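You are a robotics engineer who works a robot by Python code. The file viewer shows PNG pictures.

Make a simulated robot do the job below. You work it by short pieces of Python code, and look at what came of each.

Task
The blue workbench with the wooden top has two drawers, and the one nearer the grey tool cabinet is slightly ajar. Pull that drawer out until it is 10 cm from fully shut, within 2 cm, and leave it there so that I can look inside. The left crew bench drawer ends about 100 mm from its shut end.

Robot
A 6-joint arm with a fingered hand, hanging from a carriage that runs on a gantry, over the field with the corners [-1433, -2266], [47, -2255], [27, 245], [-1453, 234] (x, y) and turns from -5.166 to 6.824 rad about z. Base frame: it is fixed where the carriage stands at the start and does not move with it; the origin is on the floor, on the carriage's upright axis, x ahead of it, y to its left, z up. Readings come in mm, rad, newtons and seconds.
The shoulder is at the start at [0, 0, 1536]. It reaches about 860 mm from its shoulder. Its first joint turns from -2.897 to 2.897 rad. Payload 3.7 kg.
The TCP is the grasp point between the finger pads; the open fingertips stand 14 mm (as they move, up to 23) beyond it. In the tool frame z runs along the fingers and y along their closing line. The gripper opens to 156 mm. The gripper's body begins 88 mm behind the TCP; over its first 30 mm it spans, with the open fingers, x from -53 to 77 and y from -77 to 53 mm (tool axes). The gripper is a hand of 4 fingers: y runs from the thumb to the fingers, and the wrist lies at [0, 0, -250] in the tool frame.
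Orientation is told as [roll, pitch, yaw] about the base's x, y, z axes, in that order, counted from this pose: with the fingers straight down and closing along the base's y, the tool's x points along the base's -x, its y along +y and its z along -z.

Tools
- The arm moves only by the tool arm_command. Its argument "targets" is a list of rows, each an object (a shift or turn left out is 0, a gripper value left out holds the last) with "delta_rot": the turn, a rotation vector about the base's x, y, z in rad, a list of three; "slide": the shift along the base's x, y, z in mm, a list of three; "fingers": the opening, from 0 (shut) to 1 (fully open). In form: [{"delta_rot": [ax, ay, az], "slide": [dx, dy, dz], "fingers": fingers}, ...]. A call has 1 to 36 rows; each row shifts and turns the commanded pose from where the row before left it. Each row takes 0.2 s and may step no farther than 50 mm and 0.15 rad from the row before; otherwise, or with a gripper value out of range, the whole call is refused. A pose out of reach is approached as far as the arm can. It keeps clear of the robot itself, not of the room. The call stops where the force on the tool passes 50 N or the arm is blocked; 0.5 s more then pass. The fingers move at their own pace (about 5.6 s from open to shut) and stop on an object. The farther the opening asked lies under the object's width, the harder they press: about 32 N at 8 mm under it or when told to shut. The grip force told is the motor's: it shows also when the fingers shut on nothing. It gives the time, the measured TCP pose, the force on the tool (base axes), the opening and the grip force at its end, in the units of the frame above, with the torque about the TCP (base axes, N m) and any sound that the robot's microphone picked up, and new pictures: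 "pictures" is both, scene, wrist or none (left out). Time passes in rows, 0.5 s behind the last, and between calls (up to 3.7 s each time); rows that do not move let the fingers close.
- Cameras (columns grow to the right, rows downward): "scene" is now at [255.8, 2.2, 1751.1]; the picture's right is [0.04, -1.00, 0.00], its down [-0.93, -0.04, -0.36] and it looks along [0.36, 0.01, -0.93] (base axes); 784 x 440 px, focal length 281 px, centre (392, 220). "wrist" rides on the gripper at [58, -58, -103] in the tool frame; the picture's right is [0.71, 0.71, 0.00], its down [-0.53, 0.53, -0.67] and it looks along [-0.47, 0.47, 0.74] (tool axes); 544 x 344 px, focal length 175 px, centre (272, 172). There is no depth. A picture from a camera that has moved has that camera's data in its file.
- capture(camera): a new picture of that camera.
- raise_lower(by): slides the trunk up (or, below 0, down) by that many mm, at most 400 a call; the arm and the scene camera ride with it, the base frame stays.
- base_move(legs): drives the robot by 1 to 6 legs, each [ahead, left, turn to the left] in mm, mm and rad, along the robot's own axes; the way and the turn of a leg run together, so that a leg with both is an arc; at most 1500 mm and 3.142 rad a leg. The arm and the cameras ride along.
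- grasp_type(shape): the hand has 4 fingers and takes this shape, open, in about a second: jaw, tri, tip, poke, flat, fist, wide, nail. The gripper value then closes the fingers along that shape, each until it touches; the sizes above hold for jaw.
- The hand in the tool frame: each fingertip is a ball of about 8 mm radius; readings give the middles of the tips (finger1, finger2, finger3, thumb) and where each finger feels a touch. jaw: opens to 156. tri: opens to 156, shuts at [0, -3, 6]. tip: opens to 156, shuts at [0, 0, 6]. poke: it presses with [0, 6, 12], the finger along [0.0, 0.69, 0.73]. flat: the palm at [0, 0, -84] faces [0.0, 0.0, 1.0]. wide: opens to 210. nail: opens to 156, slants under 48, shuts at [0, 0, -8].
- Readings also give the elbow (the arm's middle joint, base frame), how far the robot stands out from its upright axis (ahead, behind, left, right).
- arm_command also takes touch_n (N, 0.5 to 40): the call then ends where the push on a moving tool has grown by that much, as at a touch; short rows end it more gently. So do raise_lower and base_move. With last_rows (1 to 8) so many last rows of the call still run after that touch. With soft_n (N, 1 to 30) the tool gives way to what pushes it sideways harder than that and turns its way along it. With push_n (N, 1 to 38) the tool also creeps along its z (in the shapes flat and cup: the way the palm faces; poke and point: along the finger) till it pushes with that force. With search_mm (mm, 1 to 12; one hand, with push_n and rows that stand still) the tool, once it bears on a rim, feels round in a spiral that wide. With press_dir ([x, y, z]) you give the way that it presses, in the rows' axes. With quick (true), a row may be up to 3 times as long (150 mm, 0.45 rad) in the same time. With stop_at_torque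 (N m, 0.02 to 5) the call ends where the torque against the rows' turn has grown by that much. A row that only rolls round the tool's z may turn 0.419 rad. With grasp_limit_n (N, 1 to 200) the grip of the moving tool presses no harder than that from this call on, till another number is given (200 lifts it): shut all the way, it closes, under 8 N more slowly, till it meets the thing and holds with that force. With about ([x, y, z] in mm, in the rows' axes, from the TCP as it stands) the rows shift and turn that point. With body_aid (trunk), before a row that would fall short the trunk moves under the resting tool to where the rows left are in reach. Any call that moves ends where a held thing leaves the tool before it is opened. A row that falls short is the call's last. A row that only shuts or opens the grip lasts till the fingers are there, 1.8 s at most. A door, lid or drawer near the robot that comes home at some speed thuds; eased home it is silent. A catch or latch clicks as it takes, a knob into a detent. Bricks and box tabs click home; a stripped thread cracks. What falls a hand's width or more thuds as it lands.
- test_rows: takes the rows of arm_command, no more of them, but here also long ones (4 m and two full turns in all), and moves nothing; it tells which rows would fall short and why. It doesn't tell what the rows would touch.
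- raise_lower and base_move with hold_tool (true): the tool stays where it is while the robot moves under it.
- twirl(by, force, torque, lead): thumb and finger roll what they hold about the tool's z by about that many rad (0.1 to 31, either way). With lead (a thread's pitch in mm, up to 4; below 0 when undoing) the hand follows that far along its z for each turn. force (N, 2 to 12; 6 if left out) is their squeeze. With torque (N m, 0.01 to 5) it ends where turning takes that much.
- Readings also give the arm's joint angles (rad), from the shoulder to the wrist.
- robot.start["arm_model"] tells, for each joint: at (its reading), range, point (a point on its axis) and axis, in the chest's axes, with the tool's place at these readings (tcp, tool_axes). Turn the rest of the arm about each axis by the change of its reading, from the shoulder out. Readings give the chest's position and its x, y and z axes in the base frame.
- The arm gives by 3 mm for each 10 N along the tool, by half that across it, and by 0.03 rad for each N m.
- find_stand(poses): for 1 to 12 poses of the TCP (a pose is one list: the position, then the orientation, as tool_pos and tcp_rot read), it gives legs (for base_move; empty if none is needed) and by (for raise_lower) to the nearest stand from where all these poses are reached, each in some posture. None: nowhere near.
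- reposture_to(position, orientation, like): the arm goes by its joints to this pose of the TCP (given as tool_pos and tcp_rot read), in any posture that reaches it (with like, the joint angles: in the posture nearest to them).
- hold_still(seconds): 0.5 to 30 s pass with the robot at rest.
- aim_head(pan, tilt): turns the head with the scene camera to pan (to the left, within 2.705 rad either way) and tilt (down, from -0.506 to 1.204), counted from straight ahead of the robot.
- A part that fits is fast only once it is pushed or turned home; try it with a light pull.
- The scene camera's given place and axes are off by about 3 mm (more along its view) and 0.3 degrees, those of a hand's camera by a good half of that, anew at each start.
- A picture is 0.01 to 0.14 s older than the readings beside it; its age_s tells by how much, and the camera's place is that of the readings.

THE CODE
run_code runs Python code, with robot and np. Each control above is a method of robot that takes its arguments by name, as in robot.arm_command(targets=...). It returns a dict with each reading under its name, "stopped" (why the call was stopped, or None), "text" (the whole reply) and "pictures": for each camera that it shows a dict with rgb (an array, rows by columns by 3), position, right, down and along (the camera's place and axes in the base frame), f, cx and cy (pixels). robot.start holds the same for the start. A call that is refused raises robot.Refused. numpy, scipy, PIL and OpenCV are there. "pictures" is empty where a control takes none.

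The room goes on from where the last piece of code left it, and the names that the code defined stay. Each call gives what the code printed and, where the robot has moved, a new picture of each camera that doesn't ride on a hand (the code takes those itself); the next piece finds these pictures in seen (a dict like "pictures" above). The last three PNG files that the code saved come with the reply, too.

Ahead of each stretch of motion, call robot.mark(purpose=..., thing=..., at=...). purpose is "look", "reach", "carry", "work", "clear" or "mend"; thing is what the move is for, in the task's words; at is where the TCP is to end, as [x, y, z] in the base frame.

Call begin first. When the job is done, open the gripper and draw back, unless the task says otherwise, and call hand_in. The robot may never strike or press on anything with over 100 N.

Request:
begin()

```text
The code runs in /workdir/runs/start0.
time: 0.0
tool_pos: [420.4, 130.8, 958.8]
tcp_rot: [-0.001, -0.001, 0.001]
contact_force: [1.1, 0.2, 0.9]
wrist_torque: [0.02, -0.04, 0.0]
gripper_width: 155.8
finger_force: 0.1
shape: jaw
fingertips: [[86.4, -0.3, 6.1], [0.1, 86.0, 6.7], [-84.9, -0.5, 7.0], [0.8, -85.8, 6.7]]
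joint angles: [-0.358, 0.443, 0.0, 1.127, 0.347, -1.571, -1.562]
elbow: [168.4, 61.4, 1244.7]
trunk travel left (down, up): [-603.0, 76.0]
robot x, y, heading: [-2.7, 2.2, -0.008]
stands out: [514.0, 94.0, 225.0, 94.0]
chest position: [0.7, 0.3, 1535.3]
chest axes: [[1.0, 0.0, 0.0], [0.0, 1.0, 0.0], [0.0, 0.0, 1.0]]
head pan, tilt: [0.04, 1.201]
at 0 s; pictures: scene
```

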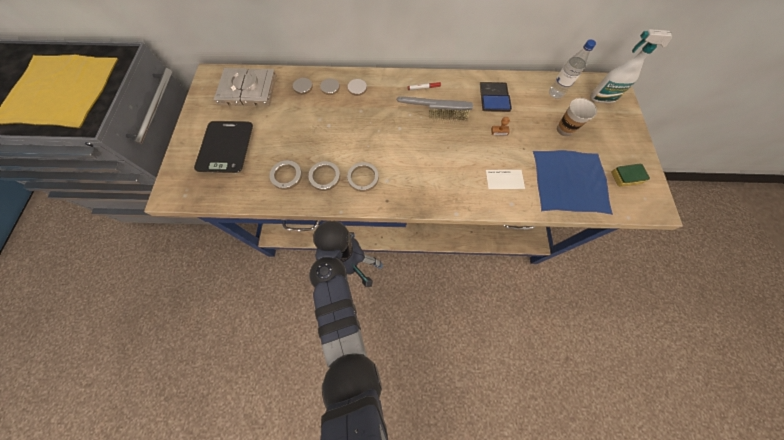

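```python
from PIL import Image
import json
print({k:v for k,v in robot.start.items() if k not in ('pictures','text')})
def save(p,name,box=None,s=2):
    im=Image.fromarray(p['rgb'])
    if box: im=im.crop(box)
    im=im.resize((int(im.width*s),int(im.height*s)),Image.BICUBIC); im.save(name)
s0=robot.capture(camera='scene')['pictures']['scene']
w0=robot.capture(camera='wrist')['pictures']['wrist']
for p in (s0,w0): print({k:v for k,v in p.items() if k!='rgb'})
save(s0,'s0.png',s=2)
save(s0,'s0c.png',(190,180,440,300),6)
save(w0,'w0.png',s=2.5)
```

```text
{'stopped': None, 'time': 0.0, 'tool_pos': [420.4, 130.8, 958.8], 'tcp_rot': [-0.001, -0.001, 0.001], 'contact_force': [1.1, 0.2, 0.9], 'wrist_torque': [0.02, -0.04, 0.0], 'gripper_width': 155.8, 'finger_force': 0.1, 'shape': 'jaw', 'fingertips': [[86.4, -0.3, 6.1], [0.1, 86.0, 6.7], [-84.9, -0.5, 7.0], [0.8, -85.8, 6.7]], 'joint angles': [-0.358, 0.443, 0.0, 1.127, 0.347, -1.571, -1.562], 'elbow': [168.4, 61.4, 1244.7], 'trunk travel left (down, up)': [-603.0, 76.0], 'robot x, y, heading': [-2.7, 2.2, -0.008], 'stands out': [514.0, 94.0, 225.0, 94.0], 'chest position': [0.7, 0.3, 1535.3], 'chest axes': [[1.0, 0.0, 0.0], [0.0, 1.0, 0.0], [0.0, 0.0, 1.0]], 'head pan, tilt': [0.04, 1.201], 'arm_model': {'at': [-0.35762, 0.44401, 0.0, 1.12678, 0.34802, -1.5708, -1.5612], 'range': [[-2.86234, 2.86234], [-1.15192, 2.16421], [0.0, 0.0], [0.03491, 2.56563], [-1.46608, 1.46608], [-2.00713, 2.00713], [-3.00197, 3.00197]], 'point': [[0.0, 0.0, 98.4], [0.0, 0.0, 0.0], [41.0, 15.3, -91.9], [166.3, 62.1, -291.4], [346.5, 129.5, -326.5], [419.7, 130.2, -326.5], [419.7, 130.2, -396.5]], 'axis': [[0.0, 0.0, -1.0], [0.3501, -0.9367, 0.0], [0.0, 0.0, 0.0], [0.3501, -0.9367, 0.0], [0.0, 0.0, -1.0], [0.0096, -1.0, 0.0], [0.0, 0.0, -1.0]],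 'slides': [False, False, False, False, False, False, False], 'tcp': [419.7, 130.2, -576.9], 'tool_axes': [[-1.0, 0.0, 0.0], [0.0, 1.0, 0.0], [0.0, 0.0, -1.0]]}}
{'position': array([ 255.8,    2.2, 1751.1]), 'right': array([ 0.0396, -0.9992,  0.    ]), 'down': array([-0.9313, -0.0369, -0.3624]), 'along': array([ 0.3621,  0.0143, -0.932 ]), 'f': 281.1, 'cx': 392.0, 'cy': 220.0, 'age_s': 0.037}
{'position': array([ 359.7,   72.3, 1063.3]), 'right': array([-7.069e-01,  7.073e-01,  4.000e-04]), 'down': array([0.5272, 0.5265, 0.6669]), 'along': array([ 0.4715,  0.4717, -0.7451]), 'f': 174.9, 'cx': 272.0, 'cy': 172.0, 'age_s': 0.029}
at 0 s; pictures: s0.png, s0c.png, w0.png
```

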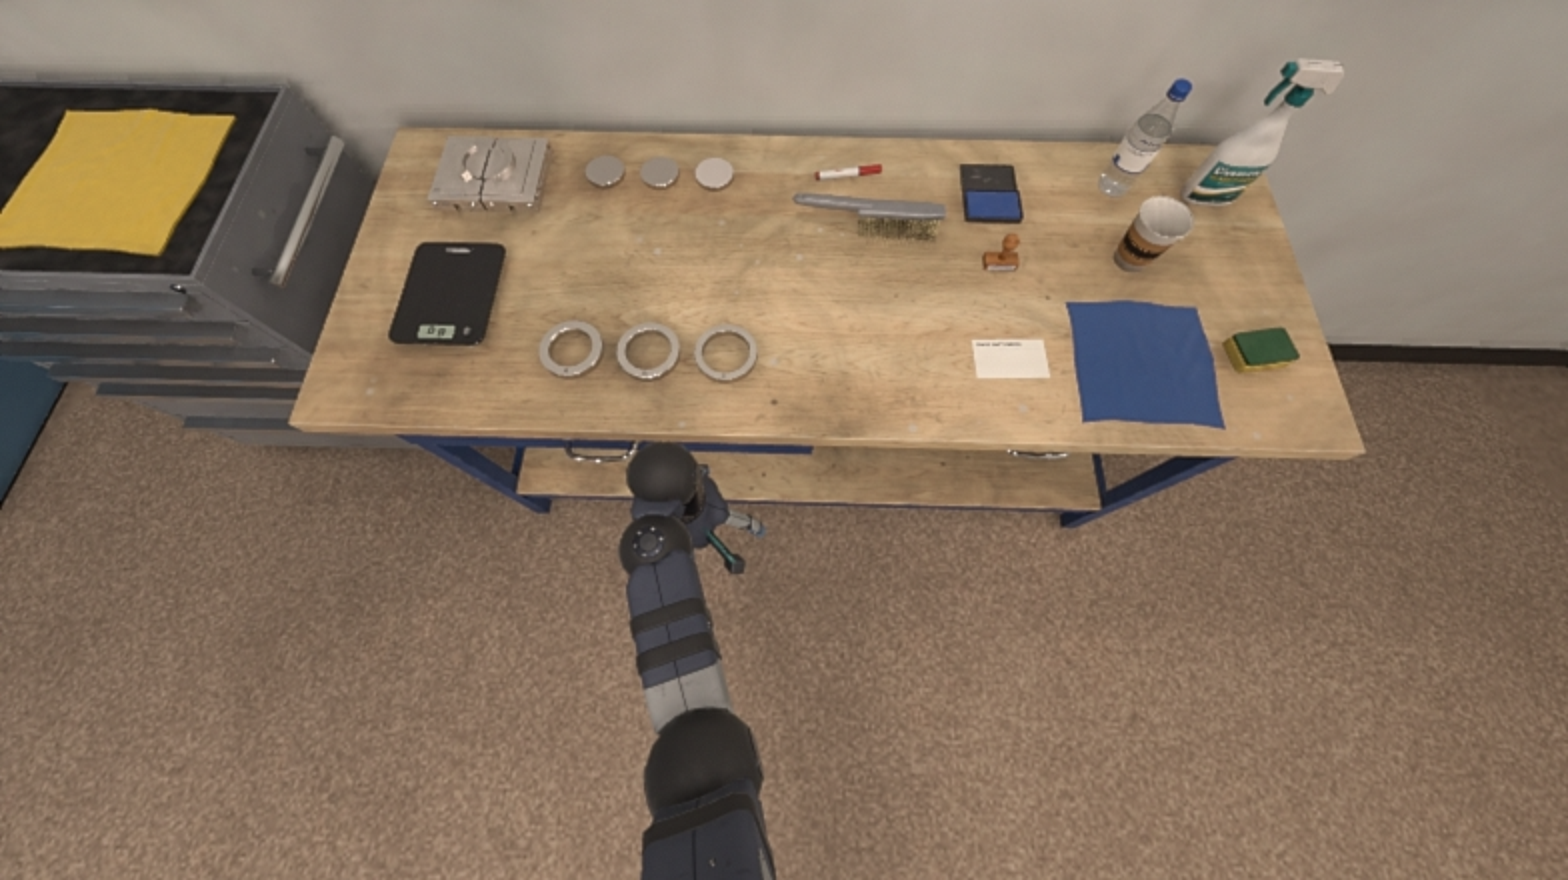

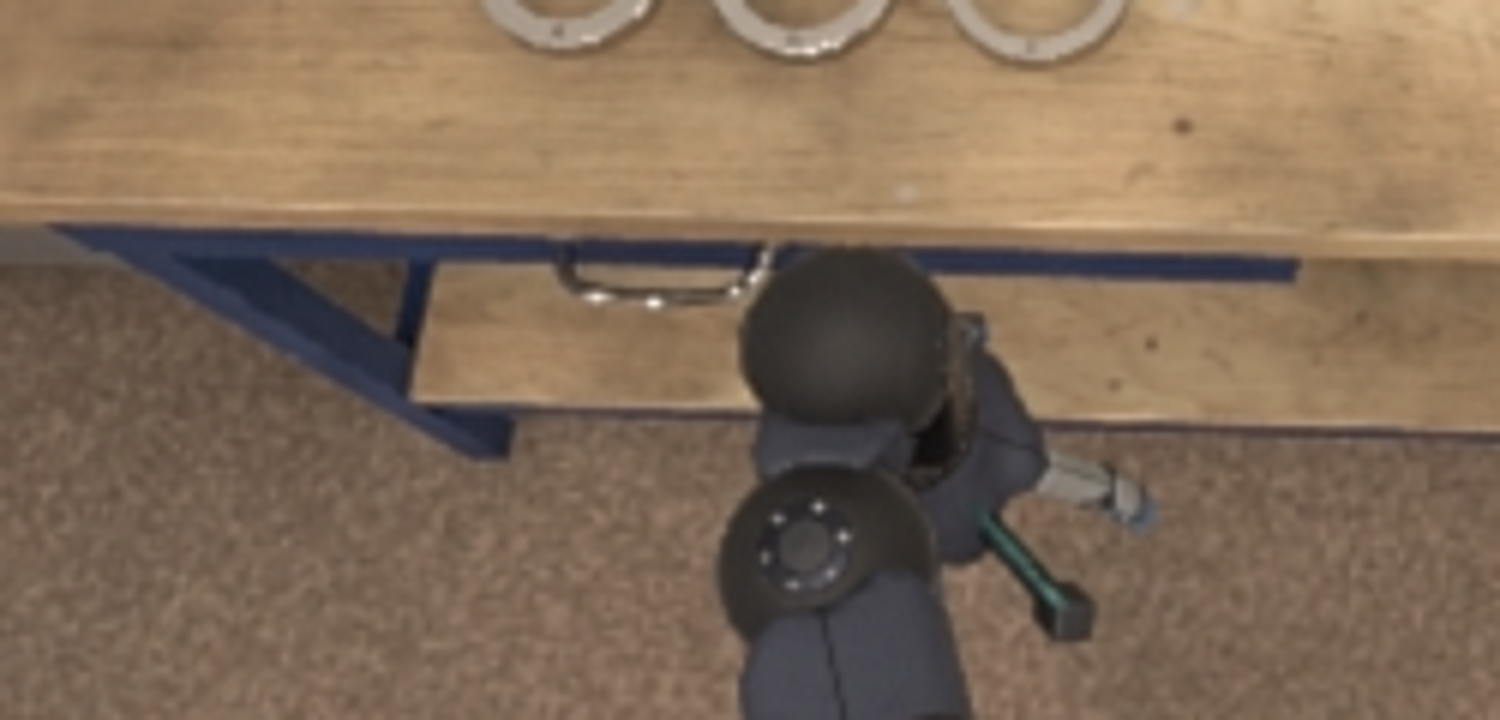

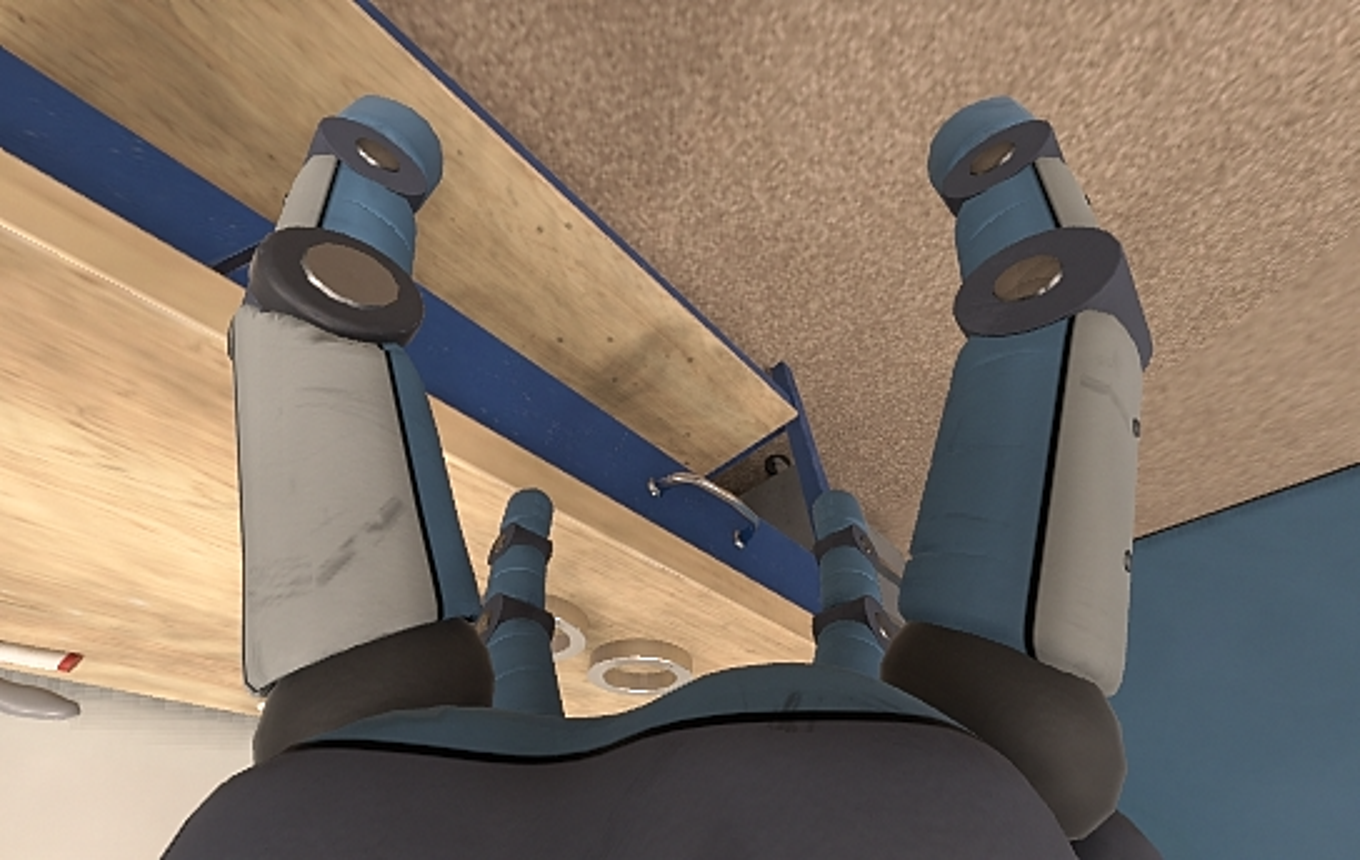

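```python
def avg(cam,n=6):
    ps=[robot.capture(camera=cam)['pictures'][cam] for _ in range(n)]
    p=dict(ps[0]); p['rgb']=np.mean([q['rgb'].astype(float) for q in ps],0).round().astype(np.uint8); return p
s0=avg('scene'); w0=avg('wrist')
from PIL import ImageDraw
def zoom(p,name,box,s,step=10,gain=1.0):
    a=np.clip(p['rgb'].astype(float)*gain,0,255).astype(np.uint8)
    im=Image.fromarray(a).crop(box); im=im.resize((im.width*s,im.height*s),Image.BICUBIC)
    d=ImageDraw.Draw(im)
    for u in range((box[0]//step+1)*step,box[2],step):
        d.line([((u-box[0])*s,0),((u-box[0])*s,10)],fill=(255,255,0)); d.text(((u-box[0])*s+2,10),str(u),fill=(255,255,0))
    for v in range((box[1]//step+1)*step,box[3],step):
        d.line([(0,(v-box[1])*s),(10,(v-box[1])*s)],fill=(255,255,0)); d.text((12,(v-box[1])*s-5),str(v),fill=(255,255,0))
    im.save(name)
zoom(s0,'a.png',(270,205,340,245),20)
zoom(s0,'b.png',(485,205,555,245),20)
zoom(w0,'c.png',(240,170,330,250),14)
```

```text
at 0 s; pictures: a.png, b.png, c.png
```

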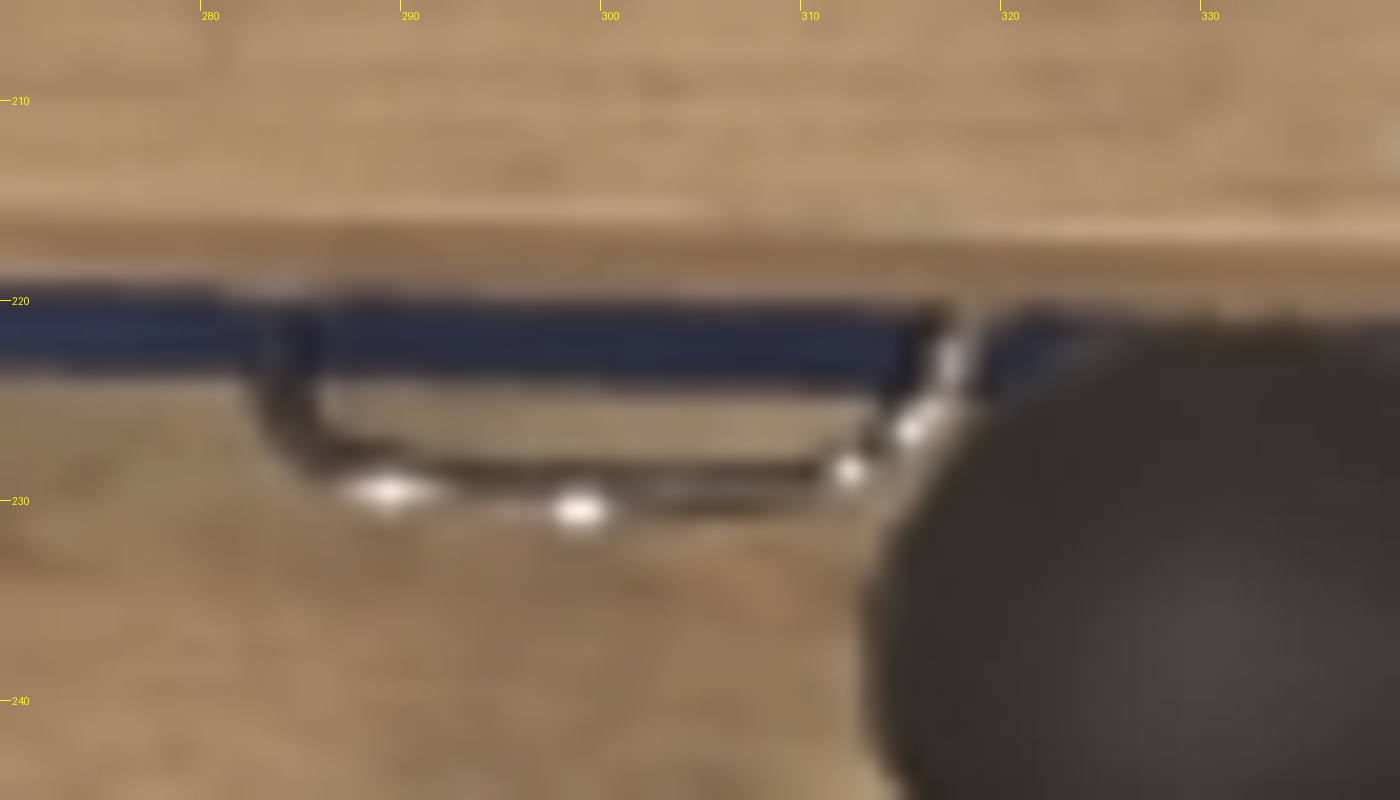

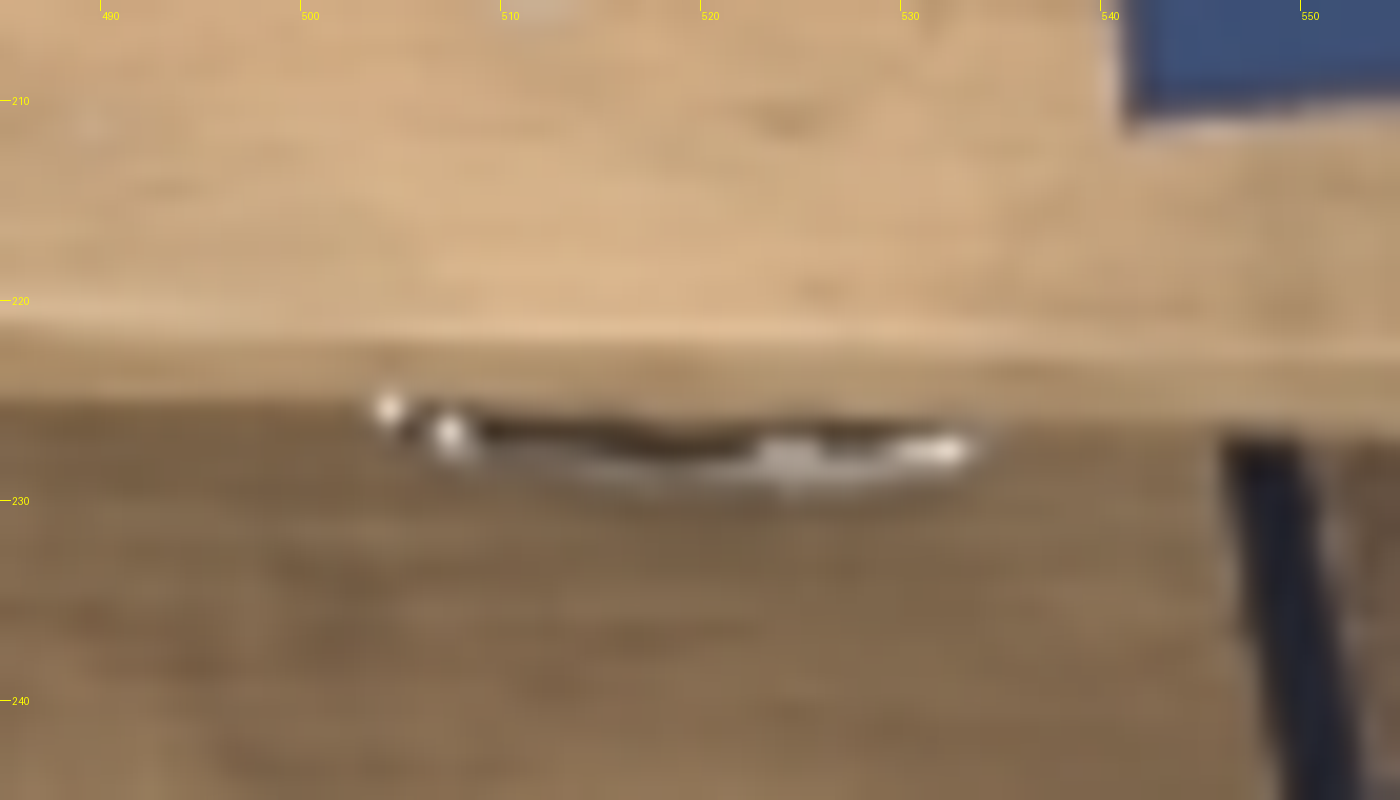

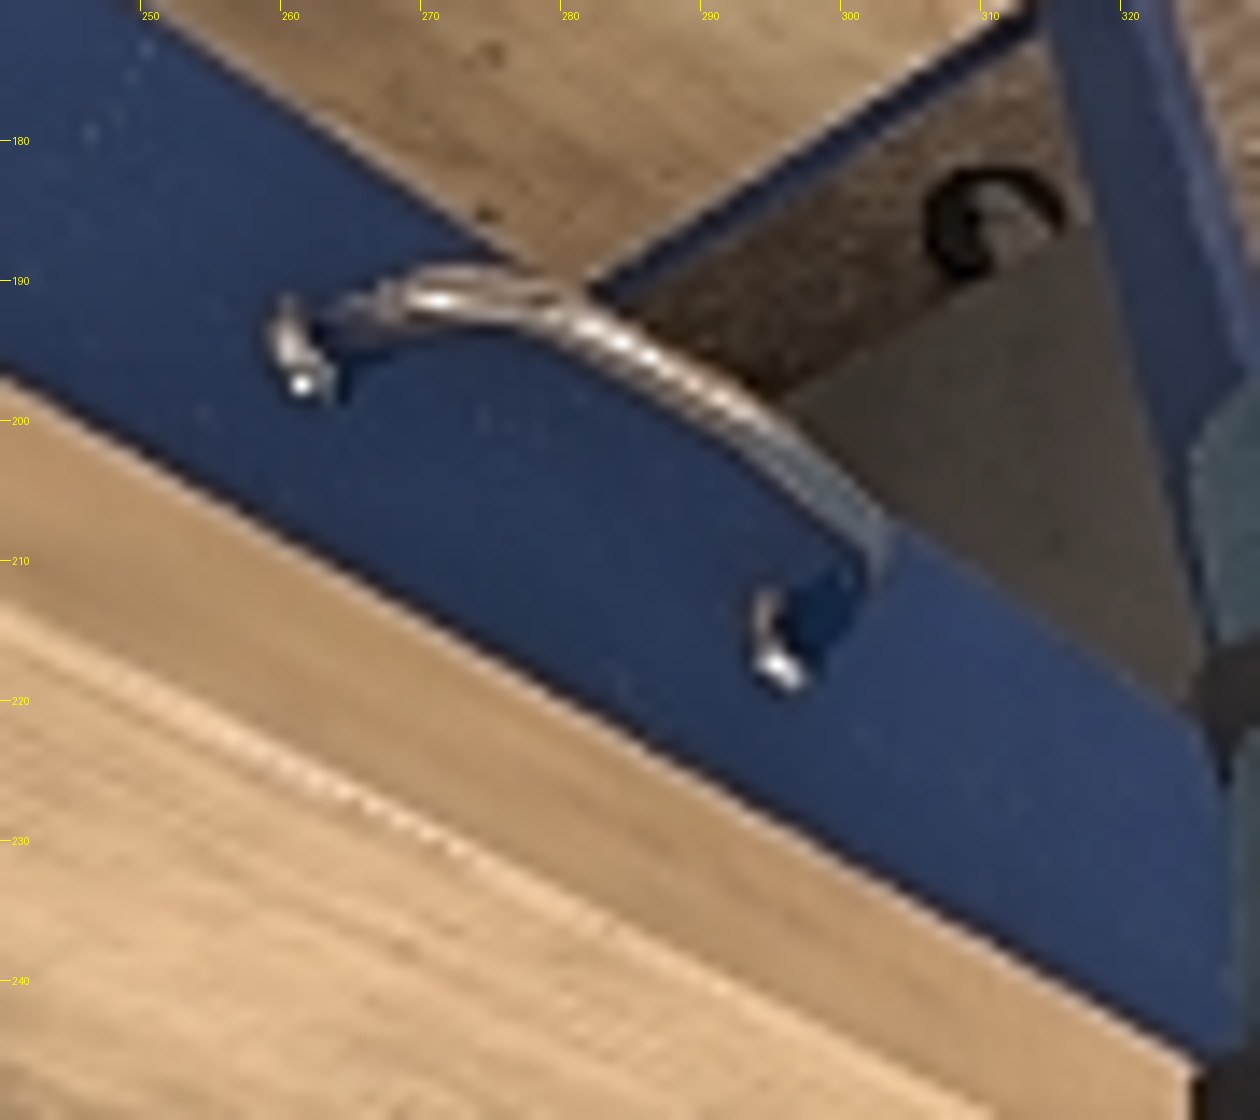

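```python
def ray(p,u,v):
    d=np.array(p['along'])+np.array(p['right'])*(u-p['cx'])/p['f']+np.array(p['down'])*(v-p['cy'])/p['f']
    return np.array(p['position'],float),d/np.linalg.norm(d)
def tri(*rs):
    A=np.zeros((3,3));b=np.zeros(3)
    for o,d in rs:
        M=np.eye(3)-np.outer(d,d);A+=M;b+=M@o
    x=np.linalg.solve(A,b)
    return x.round(1),[round(float(np.linalg.norm(np.cross(x-o,d))),1) for o,d in rs]
def proj(p,X):
    q=np.array(X,float)-p['position']; z=q@p['along']
    return np.array([p['cx']+p['f']*(q@p['right'])/z,p['cy']+p['f']*(q@p['down'])/z]).T
def onz(p,u,v,z):
    o,d=ray(p,u,v); return o+d*(z-o[2])/d[2]
print('foot R',tri(ray(s0,317.5,220.5),ray(w0,262,195)))
print('foot L',tri(ray(s0,284.5,219.8),ray(w0,296.3,215.5)))
print('mid',tri(ray(s0,300,229.7),ray(w0,290.5,198)))
def plane(p,a,b):
    o,d1=ray(p,*a);_,d2=ray(p,*b);n=np.cross(d1,d2);n/=np.linalg.norm(n);return n,n@o
def line(P1,P2,ys=(0,300)):
    out=[]
    for y in ys:
        out.append(np.linalg.solve(np.array([P1[0],P2[0],[0,1,0]]),[P1[1],P2[1],y]).round(1))
    return out
print('top lower edge',line(plane(s0,(270,219.2),(548,226.4)),plane(w0,(240,196.5),(325,246))))
print('top upper edge',line(plane(s0,(270,215.3),(548,222.4)),plane(w0,(240,214),(309,250))))
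print('drawer lower edge',line(plane(s0,(270,223.5),(405,227)),plane(w0,(250,170),(324,221))))
zoom(s0,'a.png',(140,190,420,270),5,20,1.4)
zoom(s0,'b.png',(390,190,700,280),5,20,1.4)
zoom(w0,'c.png',(0,0,200,170),7,20,1.3)
```

```text
foot R (array([624.8, 298.5, 764.7]), [1.6, 1.6])
foot L (array([616.1, 420.4, 774. ]), [4.8, 4.8])
mid (array([583.5, 359.7, 764.2]), [4.2, 4.2])
top lower edge [array([607.4,   0. , 823.5]), array([601.4, 300. , 829.9])]
top upper edge [array([606.,   0., 865.]), array([600.5, 300. , 869.7])]
drawer lower edge [array([643.5,   0. , 679.3]), array([637.4, 300. , 686. ])]
at 0 s; pictures: a.png, b.png, c.png
```

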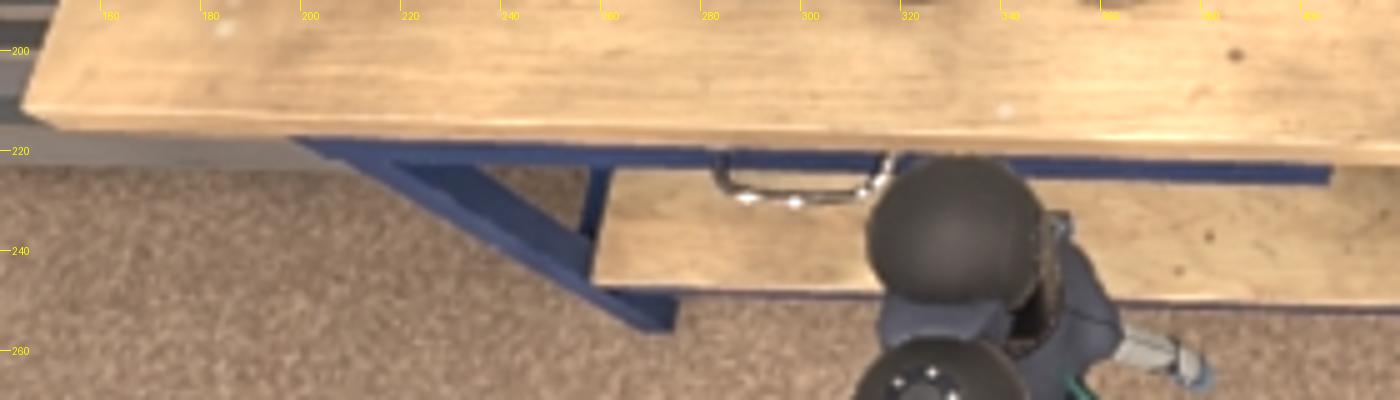

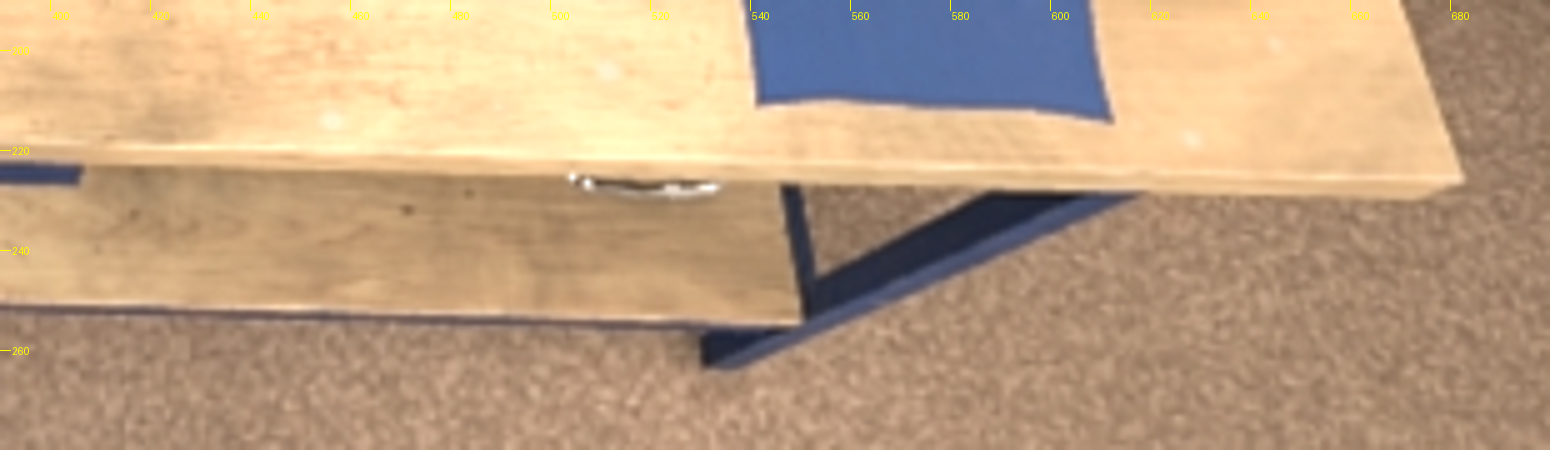

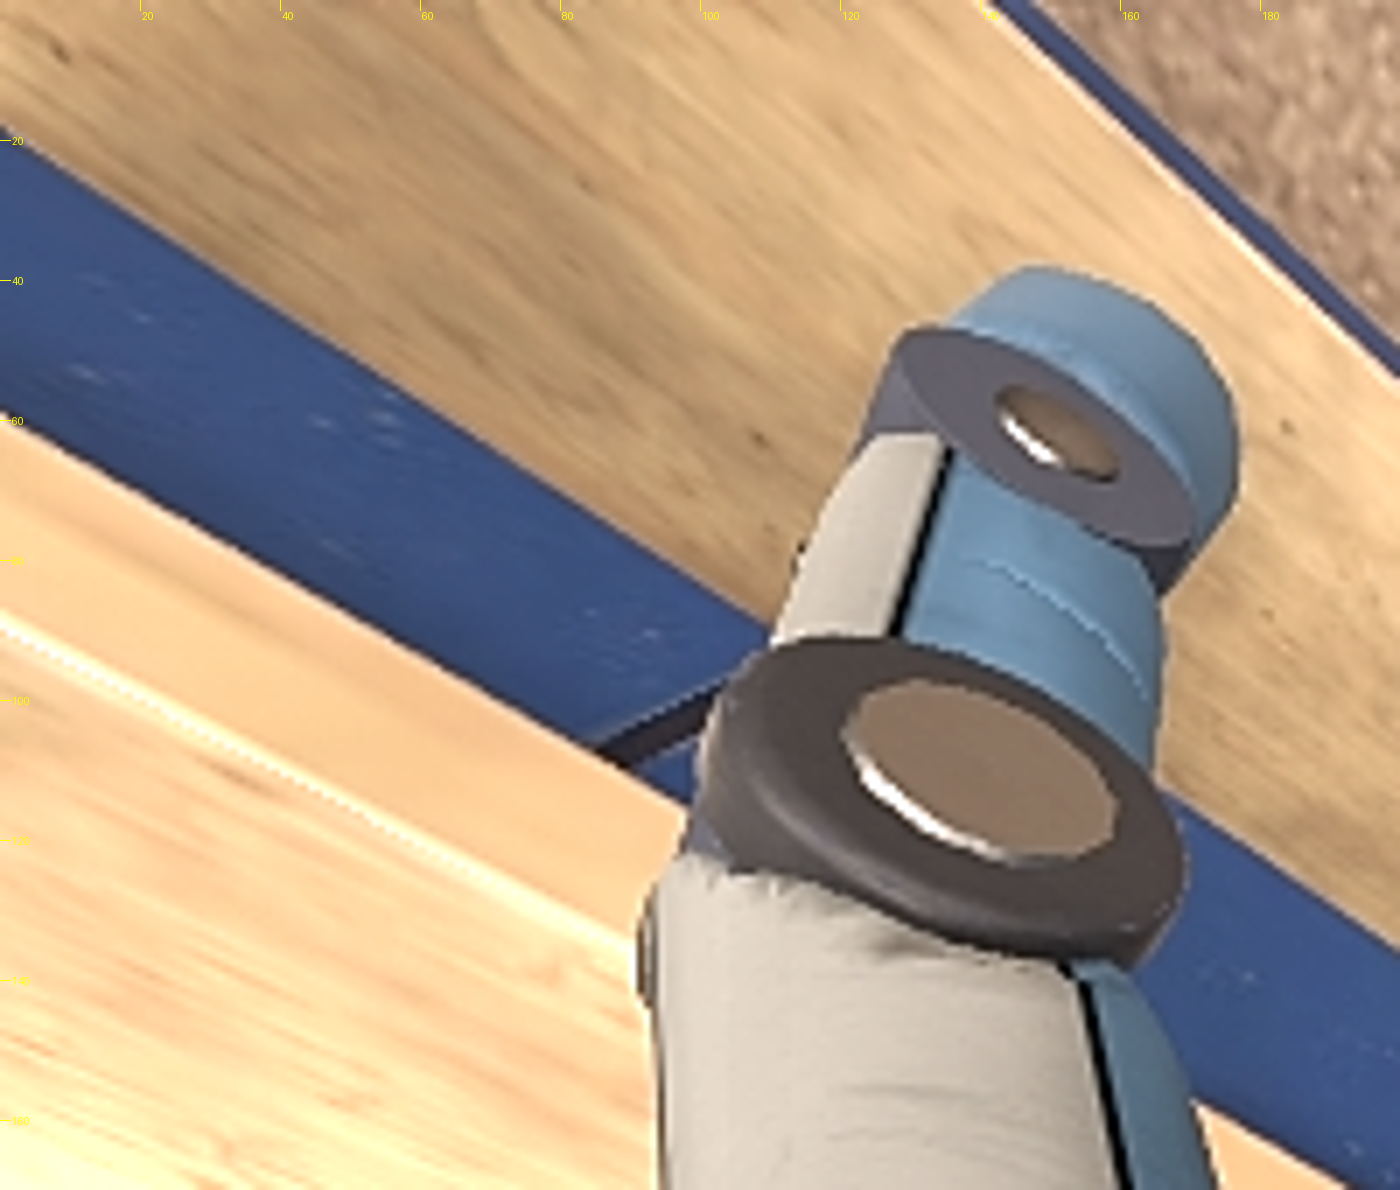

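```python
from scipy.ndimage import map_coordinates
def edge(p,a,b,w=3,n=40,ch=lambda x:x[...,0]-x[...,2]*0.0):
    I=ch(p['rgb'].astype(float)); a=np.array(a,float);b=np.array(b,float)
    t=(b-a)/np.linalg.norm(b-a); nn=np.array([-t[1],t[0]]); pts=[]
    s=np.arange(-w,w+.01,.1)
    for k in np.linspace(0,1,n):
        c=a+(b-a)*k; P=c[None]+s[:,None]*nn
        v=map_coordinates(I,[P[:,1]-.5,P[:,0]-.5],order=3,mode='nearest'); g=np.abs(np.gradient(v))
        i=g.argmax(); m=(np.abs(s-s[i])<1.0); pts.append(c+nn*(g[m]**2*s[m]).sum()/(g[m]**2).sum())
    pts=np.array(pts)
    for it in range(2):
        c=pts.mean(0); t2=np.linalg.svd(pts-c)[2][0]; r=(pts-c)@np.array([-t2[1],t2[0]])
        if it==0: pts=pts[np.abs(r)<max(2*r.std(),.1)]
    return c+t2*((a-c)@t2),c+t2*((b-c)@t2),r.std()
E={}
E['s_toplowL']=edge(s0,(205,217.7),(275,219.3),2)
E['s_toplowM']=edge(s0,(345,221.3),(403,222.7),2)
E['s_toplowR']=edge(s0,(590,228),(665,229.6),2)
E['s_drL']=edge(s0,(263,223.4),(280,223.8),2)
E['s_drM']=edge(s0,(356,225.7),(403,226.8),2)
E['s_back']=edge(s0,(290,66),(560,71.5),3,ch=lambda x:x[...,0]-x[...,2])
E['w_toplowR']=edge(w0,(2,59.5),(80,105),3)
E['w_toplowL']=edge(w0,(190,167.5),(322,244),3)
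E['w_drR']=edge(w0,(2,19.5),(105,86.5),3)
E['w_drL']=edge(w0,(172,116),(272,185),3)
for k,v in E.items(): print(k,np.round(v[0],2),np.round(v[1],2),round(v[2],2))
for k in ('s_toplowL','s_toplowM','s_toplowR'): print(k,[onz(s0,*q,827).round(1) for q in E[k][:2]])
print([onz(s0,*q,867).round(1) for q in E['s_back'][:2]])
for k in ('w_toplowR','w_toplowL'): print(k,[onz(w0,*q,827).round(1) for q in E[k][:2]])
for z in (680,700,720):
  for k in ('s_drL','s_drM'): print(k,[onz(s0,*q,z).round(1) for q in E[k][:2]])
  for k in ('w_drR','w_drL'): print(k,[onz(w0,*q,z).round(1) for q in E[k][:2]])
print('handles',onz(s0,300,229.6,765),onz(s0,521,228.2,765))
```

```text
s_toplowL [205.01 217.38] [275.   219.31] 0.13
s_toplowM [345.01 221.11] [403.   222.76] 0.13
s_toplowR [590.   227.95] [665.  229.5] 0.11
s_drL [263.   223.72] [280.  223.9] 0.05
s_drM [355.99 225.91] [402.99 227.21] 0.13
s_back [290.01  65.57] [560.    71.51] 0.16
w_toplowR [ 1.61 60.17] [ 79.92 105.15] 0.06
w_toplowL [189.65 168.11] [322.   243.99] 0.05
w_drR [ 1.9  19.65] [104.99  86.51] 0.09
w_drL [171.68 116.47] [271.83 185.25] 0.04
s_toplowL [array([598.6, 678.2, 827. ]), array([601.1, 429.2, 827. ])]
s_toplowM [array([604.1, 181.6, 827. ]), array([605.9, -22.6, 827. ])]
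s_toplowR [array([ 612.4, -675.1,  827. ]), array([ 617. , -934.7,  827. ])]
[array([1292.5,  481.2,  867. ]), array([1303.7, -670.4,  867. ])]
w_toplowR [array([ 607.1, -120.9,  827. ]), array([606.8, -47.3, 827. ])]
w_toplowL [array([606.1, 111.8, 827. ]), array([604. , 519.6, 827. ])]
s_drL [array([634.9, 542.3, 680. ]), array([636.9, 473. , 680. ])]
s_drM [array([640.5, 163.5, 680. ]), array([642.4, -27.1, 680. ])]
w_drR [array([ 678.7, -239.5,  680. ]), array([677.7, -92.6, 680. ])]
w_drL [array([643.9,  31.8, 680. ]), array([642.3, 354.2, 680. ])]
s_drL [array([627.8, 532.2, 700. ]), array([629.8, 464.3, 700. ])]
s_drM [array([633.3, 160.5, 700. ]), array([635.2, -26.5, 700. ])]
w_drR [array([ 662. , -223.2,  700. ]), array([661.1, -84. , 700. ])]
w_drL [array([629.1,  33.9, 700. ]), array([627.6, 339.5, 700. ])]
s_drL [array([620.8, 522.1, 720. ]), array([622.7, 455.5, 720. ])]
s_drM [array([626.1, 157.5, 720. ]), array([628., -26., 720.])]
w_drR [array([ 645.4, -207. ,  720. ]), array([644.5, -75.4, 720. ])]
w_drL [array([614.2,  36. , 720. ]), array([612.8, 324.8, 720. ])]
handles [587.15428502 357.28798748 765.        ] [ 625.21242328 -463.68581835  765.        ]
at 0 s; pictures: none, as the robot has not moved
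```

```python
from scipy.spatial.transform import Rotation as Rot, Slerp
from scipy.optimize import least_squares
M=robot.start['arm_model']; R0=np.diag([-1.,1,-1])
def fk(q):
    R=np.eye(3);t=np.zeros(3);pts=[]
    for i in range(7):
        p=np.array(M['point'][i]);a=np.array(M['axis'][i]);pts.append(R@p+t)
        Ri=Rot.from_rotvec(a*(q[i]-M['at'][i])).as_matrix()
        t=R@(p-Ri@p)+t;R=R@Ri
    return R@np.array(M['tcp'])+t,R@R0,pts
idx=[0,1,3,4,5,6];rng=np.array(M['range'])
def ik(P,R,q0):
    def f(x):
        q=np.zeros(7);q[idx]=x;p,r,_=fk(q)
        return np.r_[p-P,300*Rot.from_matrix(r@R.T).as_rotvec()]
    s=least_squares(f,np.clip(np.array(q0)[idx],rng[idx,0]+1e-3,rng[idx,1]-1e-3),bounds=(rng[idx,0],rng[idx,1]))
    q=np.zeros(7);q[idx]=s.x;return q,np.linalg.norm(s.fun)
def Rg(tilt,sgn,yaw=0.009):
    z=np.array([np.cos(tilt),0,-np.sin(tilt)]);x=np.array([0,-sgn,0.]);y=np.cross(z,x)
    return Rot.from_euler('z',yaw).as_matrix()@np.c_[x,y,z]
def rpy(R): return Rot.from_matrix(R@R0.T).as_euler('xyz')
for tilt in (0,0.26,0.45):
  for sgn in (1,-1):
    R=Rg(tilt,sgn)
    print(tilt,sgn,rpy(R).round(3),robot.find_stand(poses=[[x,358,762]+list(rpy(R)) for x in (450,517,590)])['text'])
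  for by,dz in ((0,-400),(0,-550),(200,-400),(200,-330)):
    o=[]
    for x in (440,590):
        q,e=ik(np.array([x,358-by,762-1535.3-dz]),Rg(tilt,1),np.array(M['at'])+[0,0,0,0,0,1.2,1.5]);o.append((q.round(2).tolist(),round(e,1)))
    print('   ',by,dz,o)
```

```text
0 1 [-1.571  0.     1.58 ] legs: [[25.7, 69.4, 0.0]]
by: -600.0
0 -1 [ 1.571  0.    -1.562] legs: [[25.7, 69.4, 0.0]]
by: -600.0
    0 -400 [([-1.26, 0.8, 0.0, 0.03, 1.34, 0.21, -2.43], np.float64(3.9)), ([-0.91, 0.8, 0.0, 0.3, 0.89, 0.27, -2.78], np.float64(27.6))]
    0 -550 [([-1.28, 0.76, 0.0, 0.71, 1.41, 0.1, -3.0], np.float64(65.8)), ([-0.95, 1.12, 0.0, 0.03, 1.05, 0.25, -2.78], np.float64(27.7))]
    200 -400 [([-0.95, -0.07, 0.0, 1.53, 0.96, 0.11, -3.0], np.float64(26.6)), ([-0.62, 0.74, 0.0, 0.03, 0.91, 0.66, -2.54], np.float64(45.3))]
    200 -330 [([-0.93, -0.03, 0.0, 1.31, 0.94, 0.18, -2.9], np.float64(0.0)), ([-0.57, 0.68, 0.0, 0.03, 0.79, 0.7, -2.58], np.float64(6.1))]
0.26 1 [-1.311  0.     1.58 ] legs: [[25.7, 69.4, 0.0]]
by: -500.0
0.26 -1 [ 1.311  0.    -1.562] legs: [[25.7, 69.4, 0.0]]
by: -500.0
    0 -400 [([-1.25, 0.55, 0.0, 0.89, 1.25, -0.19, -3.0], np.float64(24.3)), ([-0.91, 0.95, 0.0, 0.14, 0.86, 0.05, -2.78], np.float64(0.0))]
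    0 -550 [([-1.28, 1.07, 0.0, 0.33, 1.45, -0.17, -3.0], np.float64(91.8)), ([-0.95, 1.25, 0.0, 0.03, 1.01, -0.09, -2.92], np.float64(46.2))]
    200 -400 [([-0.87, -0.12, 0.0, 1.7, 0.83, -0.16, -3.0], np.float64(66.3)), ([-0.49, 0.27, 0.0, 1.32, 0.46, -0.22, -3.0], np.float64(53.6))]
    200 -330 [([-0.91, -0.07, 0.0, 1.53, 0.88, -0.15, -3.0], np.float64(24.0)), ([-0.59, 0.75, 0.0, 0.03, 0.72, 0.44, -2.66], np.float64(47.7))]
0.45 1 [-1.121  0.     1.58 ] legs: [[25.1, 147.3, 0.0]]
by: -400.0
0.45 -1 [ 1.121 -0.    -1.562] legs: [[25.1, 147.3, 0.0]]
by: -400.0
    0 -400 [([-1.23, 0.67, 0.0, 0.78, 1.25, -0.35, -3.0], np.float64(48.5)), ([-0.88, 1.08, 0.0, 0.03, 0.79, -0.14, -2.79], np.float64(11.2))]
    0 -550 [([-0.7, 0.67, 0.0, 1.92, -1.47, -2.01, -1.32], np.float64(59.1)), ([-0.92, 1.34, 0.0, 0.03, 0.96, -0.34, -3.0], np.float64(48.7))]
    200 -400 [([-0.34, -0.15, 0.0, 2.12, 0.12, -0.85, -3.0], np.float64(77.0)), ([-0.3, 0.27, 0.0, 1.59, 0.15, -0.74, -3.0], np.float64(59.7))]
    200 -330 [([-0.81, -0.09, 0.0, 1.65, 0.75, -0.37, -3.0], np.float64(50.6)), ([-0.48, 0.32, 0.0, 1.19, 0.43, -0.37, -3.0], np.float64(38.8))]
at 0 s; pictures: scene
```

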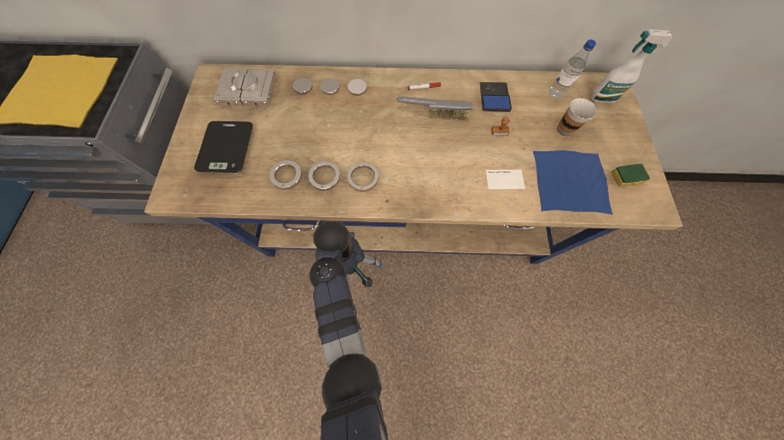

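```python
def simpath(way,q,n=12):
    out=[]
    for (P0,Ra),(P1,Rb) in zip(way[:-1],way[1:]):
        sl=Slerp([0,1],Rot.from_matrix([Ra,Rb]));em=0;jm=0
        for k in np.linspace(0,1,n+1)[1:]:
            q2,e=ik(P0+(P1-P0)*k,sl(k).as_matrix(),q);em=max(em,e);jm=max(jm,np.abs(q2-q).max());q=q2
        out.append((q[idx].round(2).tolist(),round(float(em),1),round(float(jm),2)))
    return out
for tilt in (0,0.2,0.35):
  for bx,by,dz in ((0,0,-400),(0,120,-400),(0,230,-400),(0,230,-330),(0,230,-550)):
    R=Rg(tilt,-1);c=np.array([bx,by,1535.3+dz]);H=np.array([590,358,762.])
    way=[(np.array(M['tcp']),R0),(H-R[:,2]*70-c,R),(H-c,R),(H-[70,0,0]-c,R),(H-[70,0,0]-R[:,2]*90-c,R)]
    print(tilt,bx,by,dz)
    for o in simpath(way,np.array(M['at'])): print('     ',o)
```

```text
0 0 0 -400
      ([-1.06, 0.74, 0.32, 1.1, 0.24, 0.45], 15.6, 1.48)
      ([-0.91, 0.8, 0.3, 0.89, 0.27, 0.36], 27.6, 0.02)
      ([-1.06, 0.74, 0.32, 1.1, 0.24, 0.45], 25.6, 0.02)
      ([-1.29, 0.79, 0.03, 1.36, 0.2, 0.72], 5.6, 0.15)
0 0 120 -400
      ([-0.87, 0.25, 1.25, 0.87, 0.05, 0.06], 67.3, 1.75)
      ([-0.72, 0.43, 0.96, 0.72, 0.14, 0.12], 0.0, 0.03)
      ([-0.87, 0.25, 1.25, 0.87, 0.05, 0.06], 0.0, 0.03)
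      ([-1.14, 0.09, 1.47, 1.14, 0.01, 0.01], 0.0, 0.03)
0 0 230 -400
      ([-0.56, 0.01, 1.56, 0.56, -0.0, -0.0], 97.0, 1.7)
      ([-0.44, 0.21, 1.31, 0.43, 0.05, 0.02], 0.0, 0.02)
      ([-0.57, 0.02, 1.56, 0.56, -0.0, -0.0], 0.0, 0.02)
      ([-0.86, -0.19, 1.77, 0.85, -0.0, -0.01], 0.0, 0.03)
0 0 230 -330
      ([-0.57, 0.08, 1.19, 0.58, 0.25, 0.16], 104.8, 1.82)
      ([-0.45, 0.3, 0.88, 0.47, 0.35, 0.17], 0.0, 0.03)
      ([-0.57, 0.08, 1.19, 0.58, 0.25, 0.16], 0.0, 0.03)
      ([-0.87, -0.13, 1.4, 0.88, 0.19, 0.22], 0.0, 0.03)
0 0 230 -550
      ([-0.59, 0.1, 2.07, 0.67, -0.49, -0.36], 49.7, 1.54)
      ([-0.45, 0.26, 1.83, 0.5, -0.46, -0.24], 0.0, 0.02)
      ([-0.59, 0.1, 2.07, 0.67, -0.49, -0.36], 0.0, 0.02)
      ([-0.89, -0.08, 2.33, 1.0, -0.41, -0.56], 0.0, 0.03)
0.2 0 0 -400
      ([-1.05, 0.59, 0.93, 1.03, -0.17, 0.04], 21.7, 1.6)
      ([-0.91, 0.88, 0.26, 0.87, 0.07, 0.33], 4.9, 0.14)
      ([-1.07, 0.93, 0.03, 1.07, 0.12, 0.53], 15.2, 0.17)
      ([-1.28, 0.9, 0.03, 1.32, 0.01, 0.61], 42.1, 0.02)
0.2 0 120 -400
      ([-0.86, 0.25, 1.51, 0.89, -0.32, -0.15], 37.8, 1.88)
      ([-0.71, 0.4, 1.21, 0.71, -0.23, -0.03], 0.0, 0.03)
      ([-0.87, 0.24, 1.46, 0.88, -0.29, -0.11], 0.0, 0.03)
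      ([-1.13, 0.11, 1.75, 1.19, -0.32, -0.27], 0.0, 0.03)
0.2 0 230 -400
      ([-0.56, 0.03, 1.79, 0.6, -0.41, -0.14], 66.5, 1.69)
      ([-0.44, 0.21, 1.5, 0.44, -0.33, -0.06], 0.0, 0.03)
      ([-0.56, 0.03, 1.74, 0.59, -0.36, -0.11], 0.0, 0.02)
      ([-0.85, -0.16, 2.03, 0.91, -0.39, -0.24], 0.0, 0.04)
0.2 0 230 -330
      ([-0.55, 0.03, 1.51, 0.54, -0.18, 0.01], 79.6, 1.8)
      ([-0.43, 0.24, 1.19, 0.41, -0.07, 0.06], 0.0, 0.03)
      ([-0.55, 0.04, 1.45, 0.54, -0.13, 0.04], 0.0, 0.03)
      ([-0.83, -0.17, 1.74, 0.82, -0.2, 0.0], 0.0, 0.03)
0.2 0 230 -550
      ([-0.64, 0.27, 2.19, 1.04, -0.84, -0.76], 13.9, 1.45)
      ([-0.48, 0.35, 1.91, 0.68, -0.79, -0.42], 0.0, 0.04)
      ([-0.63, 0.23, 2.17, 0.97, -0.81, -0.67], 0.0, 0.03)
      ([-0.92, 0.19, 2.53, 1.47, -0.68, -1.17], 3.7, 0.05)
0.35 0 0 -400
      ([-1.03, 0.61, 1.09, 1.06, -0.42, -0.12], 22.0, 1.35)
      ([-0.9, 0.8, 0.59, 0.85, -0.24, 0.14], 0.0, 0.07)
      ([-1.03, 0.6, 1.0, 1.04, -0.37, -0.03], 0.0, 0.05)
      ([-1.23, 0.49, 1.37, 1.34, -0.43, -0.3], 0.0, 0.04)
0.35 0 120 -400
      ([-0.85, 0.31, 1.62, 0.98, -0.57, -0.32], 26.7, 1.87)
      ([-0.7, 0.43, 1.3, 0.74, -0.47, -0.12], 0.0, 0.03)
      ([-0.85, 0.28, 1.56, 0.94, -0.52, -0.23], 0.0, 0.02)
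      ([-1.1, 0.19, 1.88, 1.31, -0.54, -0.51], 0.0, 0.03)
0.35 0 230 -400
      ([-0.56, 0.1, 1.89, 0.69, -0.7, -0.28], 44.6, 1.71)
      ([-0.43, 0.25, 1.59, 0.48, -0.59, -0.13], 0.0, 0.03)
      ([-0.56, 0.07, 1.83, 0.65, -0.63, -0.21], 0.0, 0.02)
      ([-0.83, -0.06, 2.16, 1.07, -0.67, -0.49], 0.0, 0.04)
0.35 0 230 -330
      ([-0.53, 0.06, 1.66, 0.56, -0.48, -0.08], 61.7, 1.82)
      ([-0.42, 0.24, 1.32, 0.41, -0.34, 0.0], 0.0, 0.03)
      ([-0.54, 0.05, 1.58, 0.54, -0.4, -0.03], 0.0, 0.02)
      ([-0.79, -0.14, 1.92, 0.85, -0.49, -0.16], 0.0, 0.03)
0.35 0 230 -550
      ([-0.17, 0.52, 2.26, -1.47, -1.71, 1.52], 10.3, 1.09)
      ([-0.11, 0.65, 2.04, -1.47, -1.63, 1.51], 50.2, 0.02)
      ([-0.16, 0.48, 2.27, -1.47, -1.7, 1.52], 47.5, 0.02)
      ([-0.27, 0.32, 2.57, -1.18, -1.84, 1.26], 18.1, 0.06)
at 0 s; pictures: none, as the robot has not moved
```

```python
RG=Rg(0.0,-1)
c=np.array([0,150,1535.3-400]);Ppre=np.array([505,358,762.])
qg,e=ik(Ppre-c,RG,np.array([-0.8,0.2,0,1.3,0.8,0,0]));print(qg.round(3),e)
q0=np.array(M['at'])
def det(q):
    p,r,_=fk(q);J=[]
    for i in idx:
        q2=q.copy();q2[i]+=1e-5;p2,r2,_=fk(q2);J.append(np.r_[(p2-p)/300,Rot.from_matrix(r2@r.T).as_rotvec()]/1e-5)
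    return np.linalg.det(J),np.linalg.svd(J)[1][-1]
N=20;rows=[];pp,rp,_=fk(q0)
for k in range(N+1):
    q=q0+(qg-q0)*k/N;p,r,_=fk(q)
    tips=np.array([p+r@np.array(t) for t in ([123,0,0],[-123,0,0],[0,94,14],[0,-94,14])])+[0,0,1535.3]
    print(k,(p+[0,0,1535.3]).round(),np.round(det(q),3),tips[:,0].max().round(),tips[:,2].min().round())
    if k: rows.append(dict(slide=(p-pp).tolist(),delta_rot=Rot.from_matrix(r@rp.T).as_rotvec().tolist()))
    pp,rp=p,r
print(max(np.linalg.norm(r['delta_rot']) for r in rows))
print(robot.test_rows(targets=rows)['text'])
```

```text
[-0.847  0.141  0.     1.4    0.838  0.02   0.022] 1.3190328518854837e-13
0 [420. 130. 958.] [-0.021  0.013] 543.0 944.0
1 [432. 137. 956.] [-0.099  0.06 ] 554.0 942.0
2 [444. 144. 955.] [-0.175  0.104] 564.0 937.0
3 [455. 150. 956.] [-0.25   0.145] 571.0 929.0
4 [466. 156. 959.] [-0.322  0.183] 577.0 923.0
5 [477. 161. 963.] [-0.39   0.218] 581.0 920.0
6 [486. 166. 968.] [-0.455  0.249] 584.0 919.0
7 [495. 171. 975.] [-0.515  0.278] 585.0 921.0
8 [503. 176. 984.] [-0.57   0.303] 584.0 925.0
9 [510. 180. 993.] [-0.62   0.325] 581.0 933.0
10 [ 516.  184. 1004.] [-0.664  0.343] 578.0 943.0
11 [ 521.  188. 1016.] [-0.702  0.352] 579.0 953.0
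12 [ 525.  191. 1029.] [-0.735  0.347] 581.0 960.0
13 [ 527.  194. 1044.] [-0.761  0.339] 581.0 968.0
14 [ 528.  197. 1059.] [-0.78  0.33] 579.0 978.0
15 [ 528.  199. 1075.] [-0.794  0.322] 574.0 989.0
16 [ 527.  202. 1091.] [-0.801  0.314] 568.0 1002.0
17 [ 523.  204. 1108.] [-0.802  0.306] 558.0 1016.0
18 [ 519.  205. 1126.] [-0.797  0.298] 547.0 1032.0
19 [ 513.  207. 1144.] [-0.786  0.291] 534.0 1049.0
20 [ 505.  208. 1162.] [-0.77   0.284] 519.0 1068.0
0.11123916403438033
every row is in reach
fingertips at the last pose, as now bent (base frame): [[510.0, 294.0, 1163.0], [511.0, 208.0, 1249.0], [512.0, 122.0, 1163.0], [511.0, 208.0, 1077.0]]
at 0 s; pictures: scene
```

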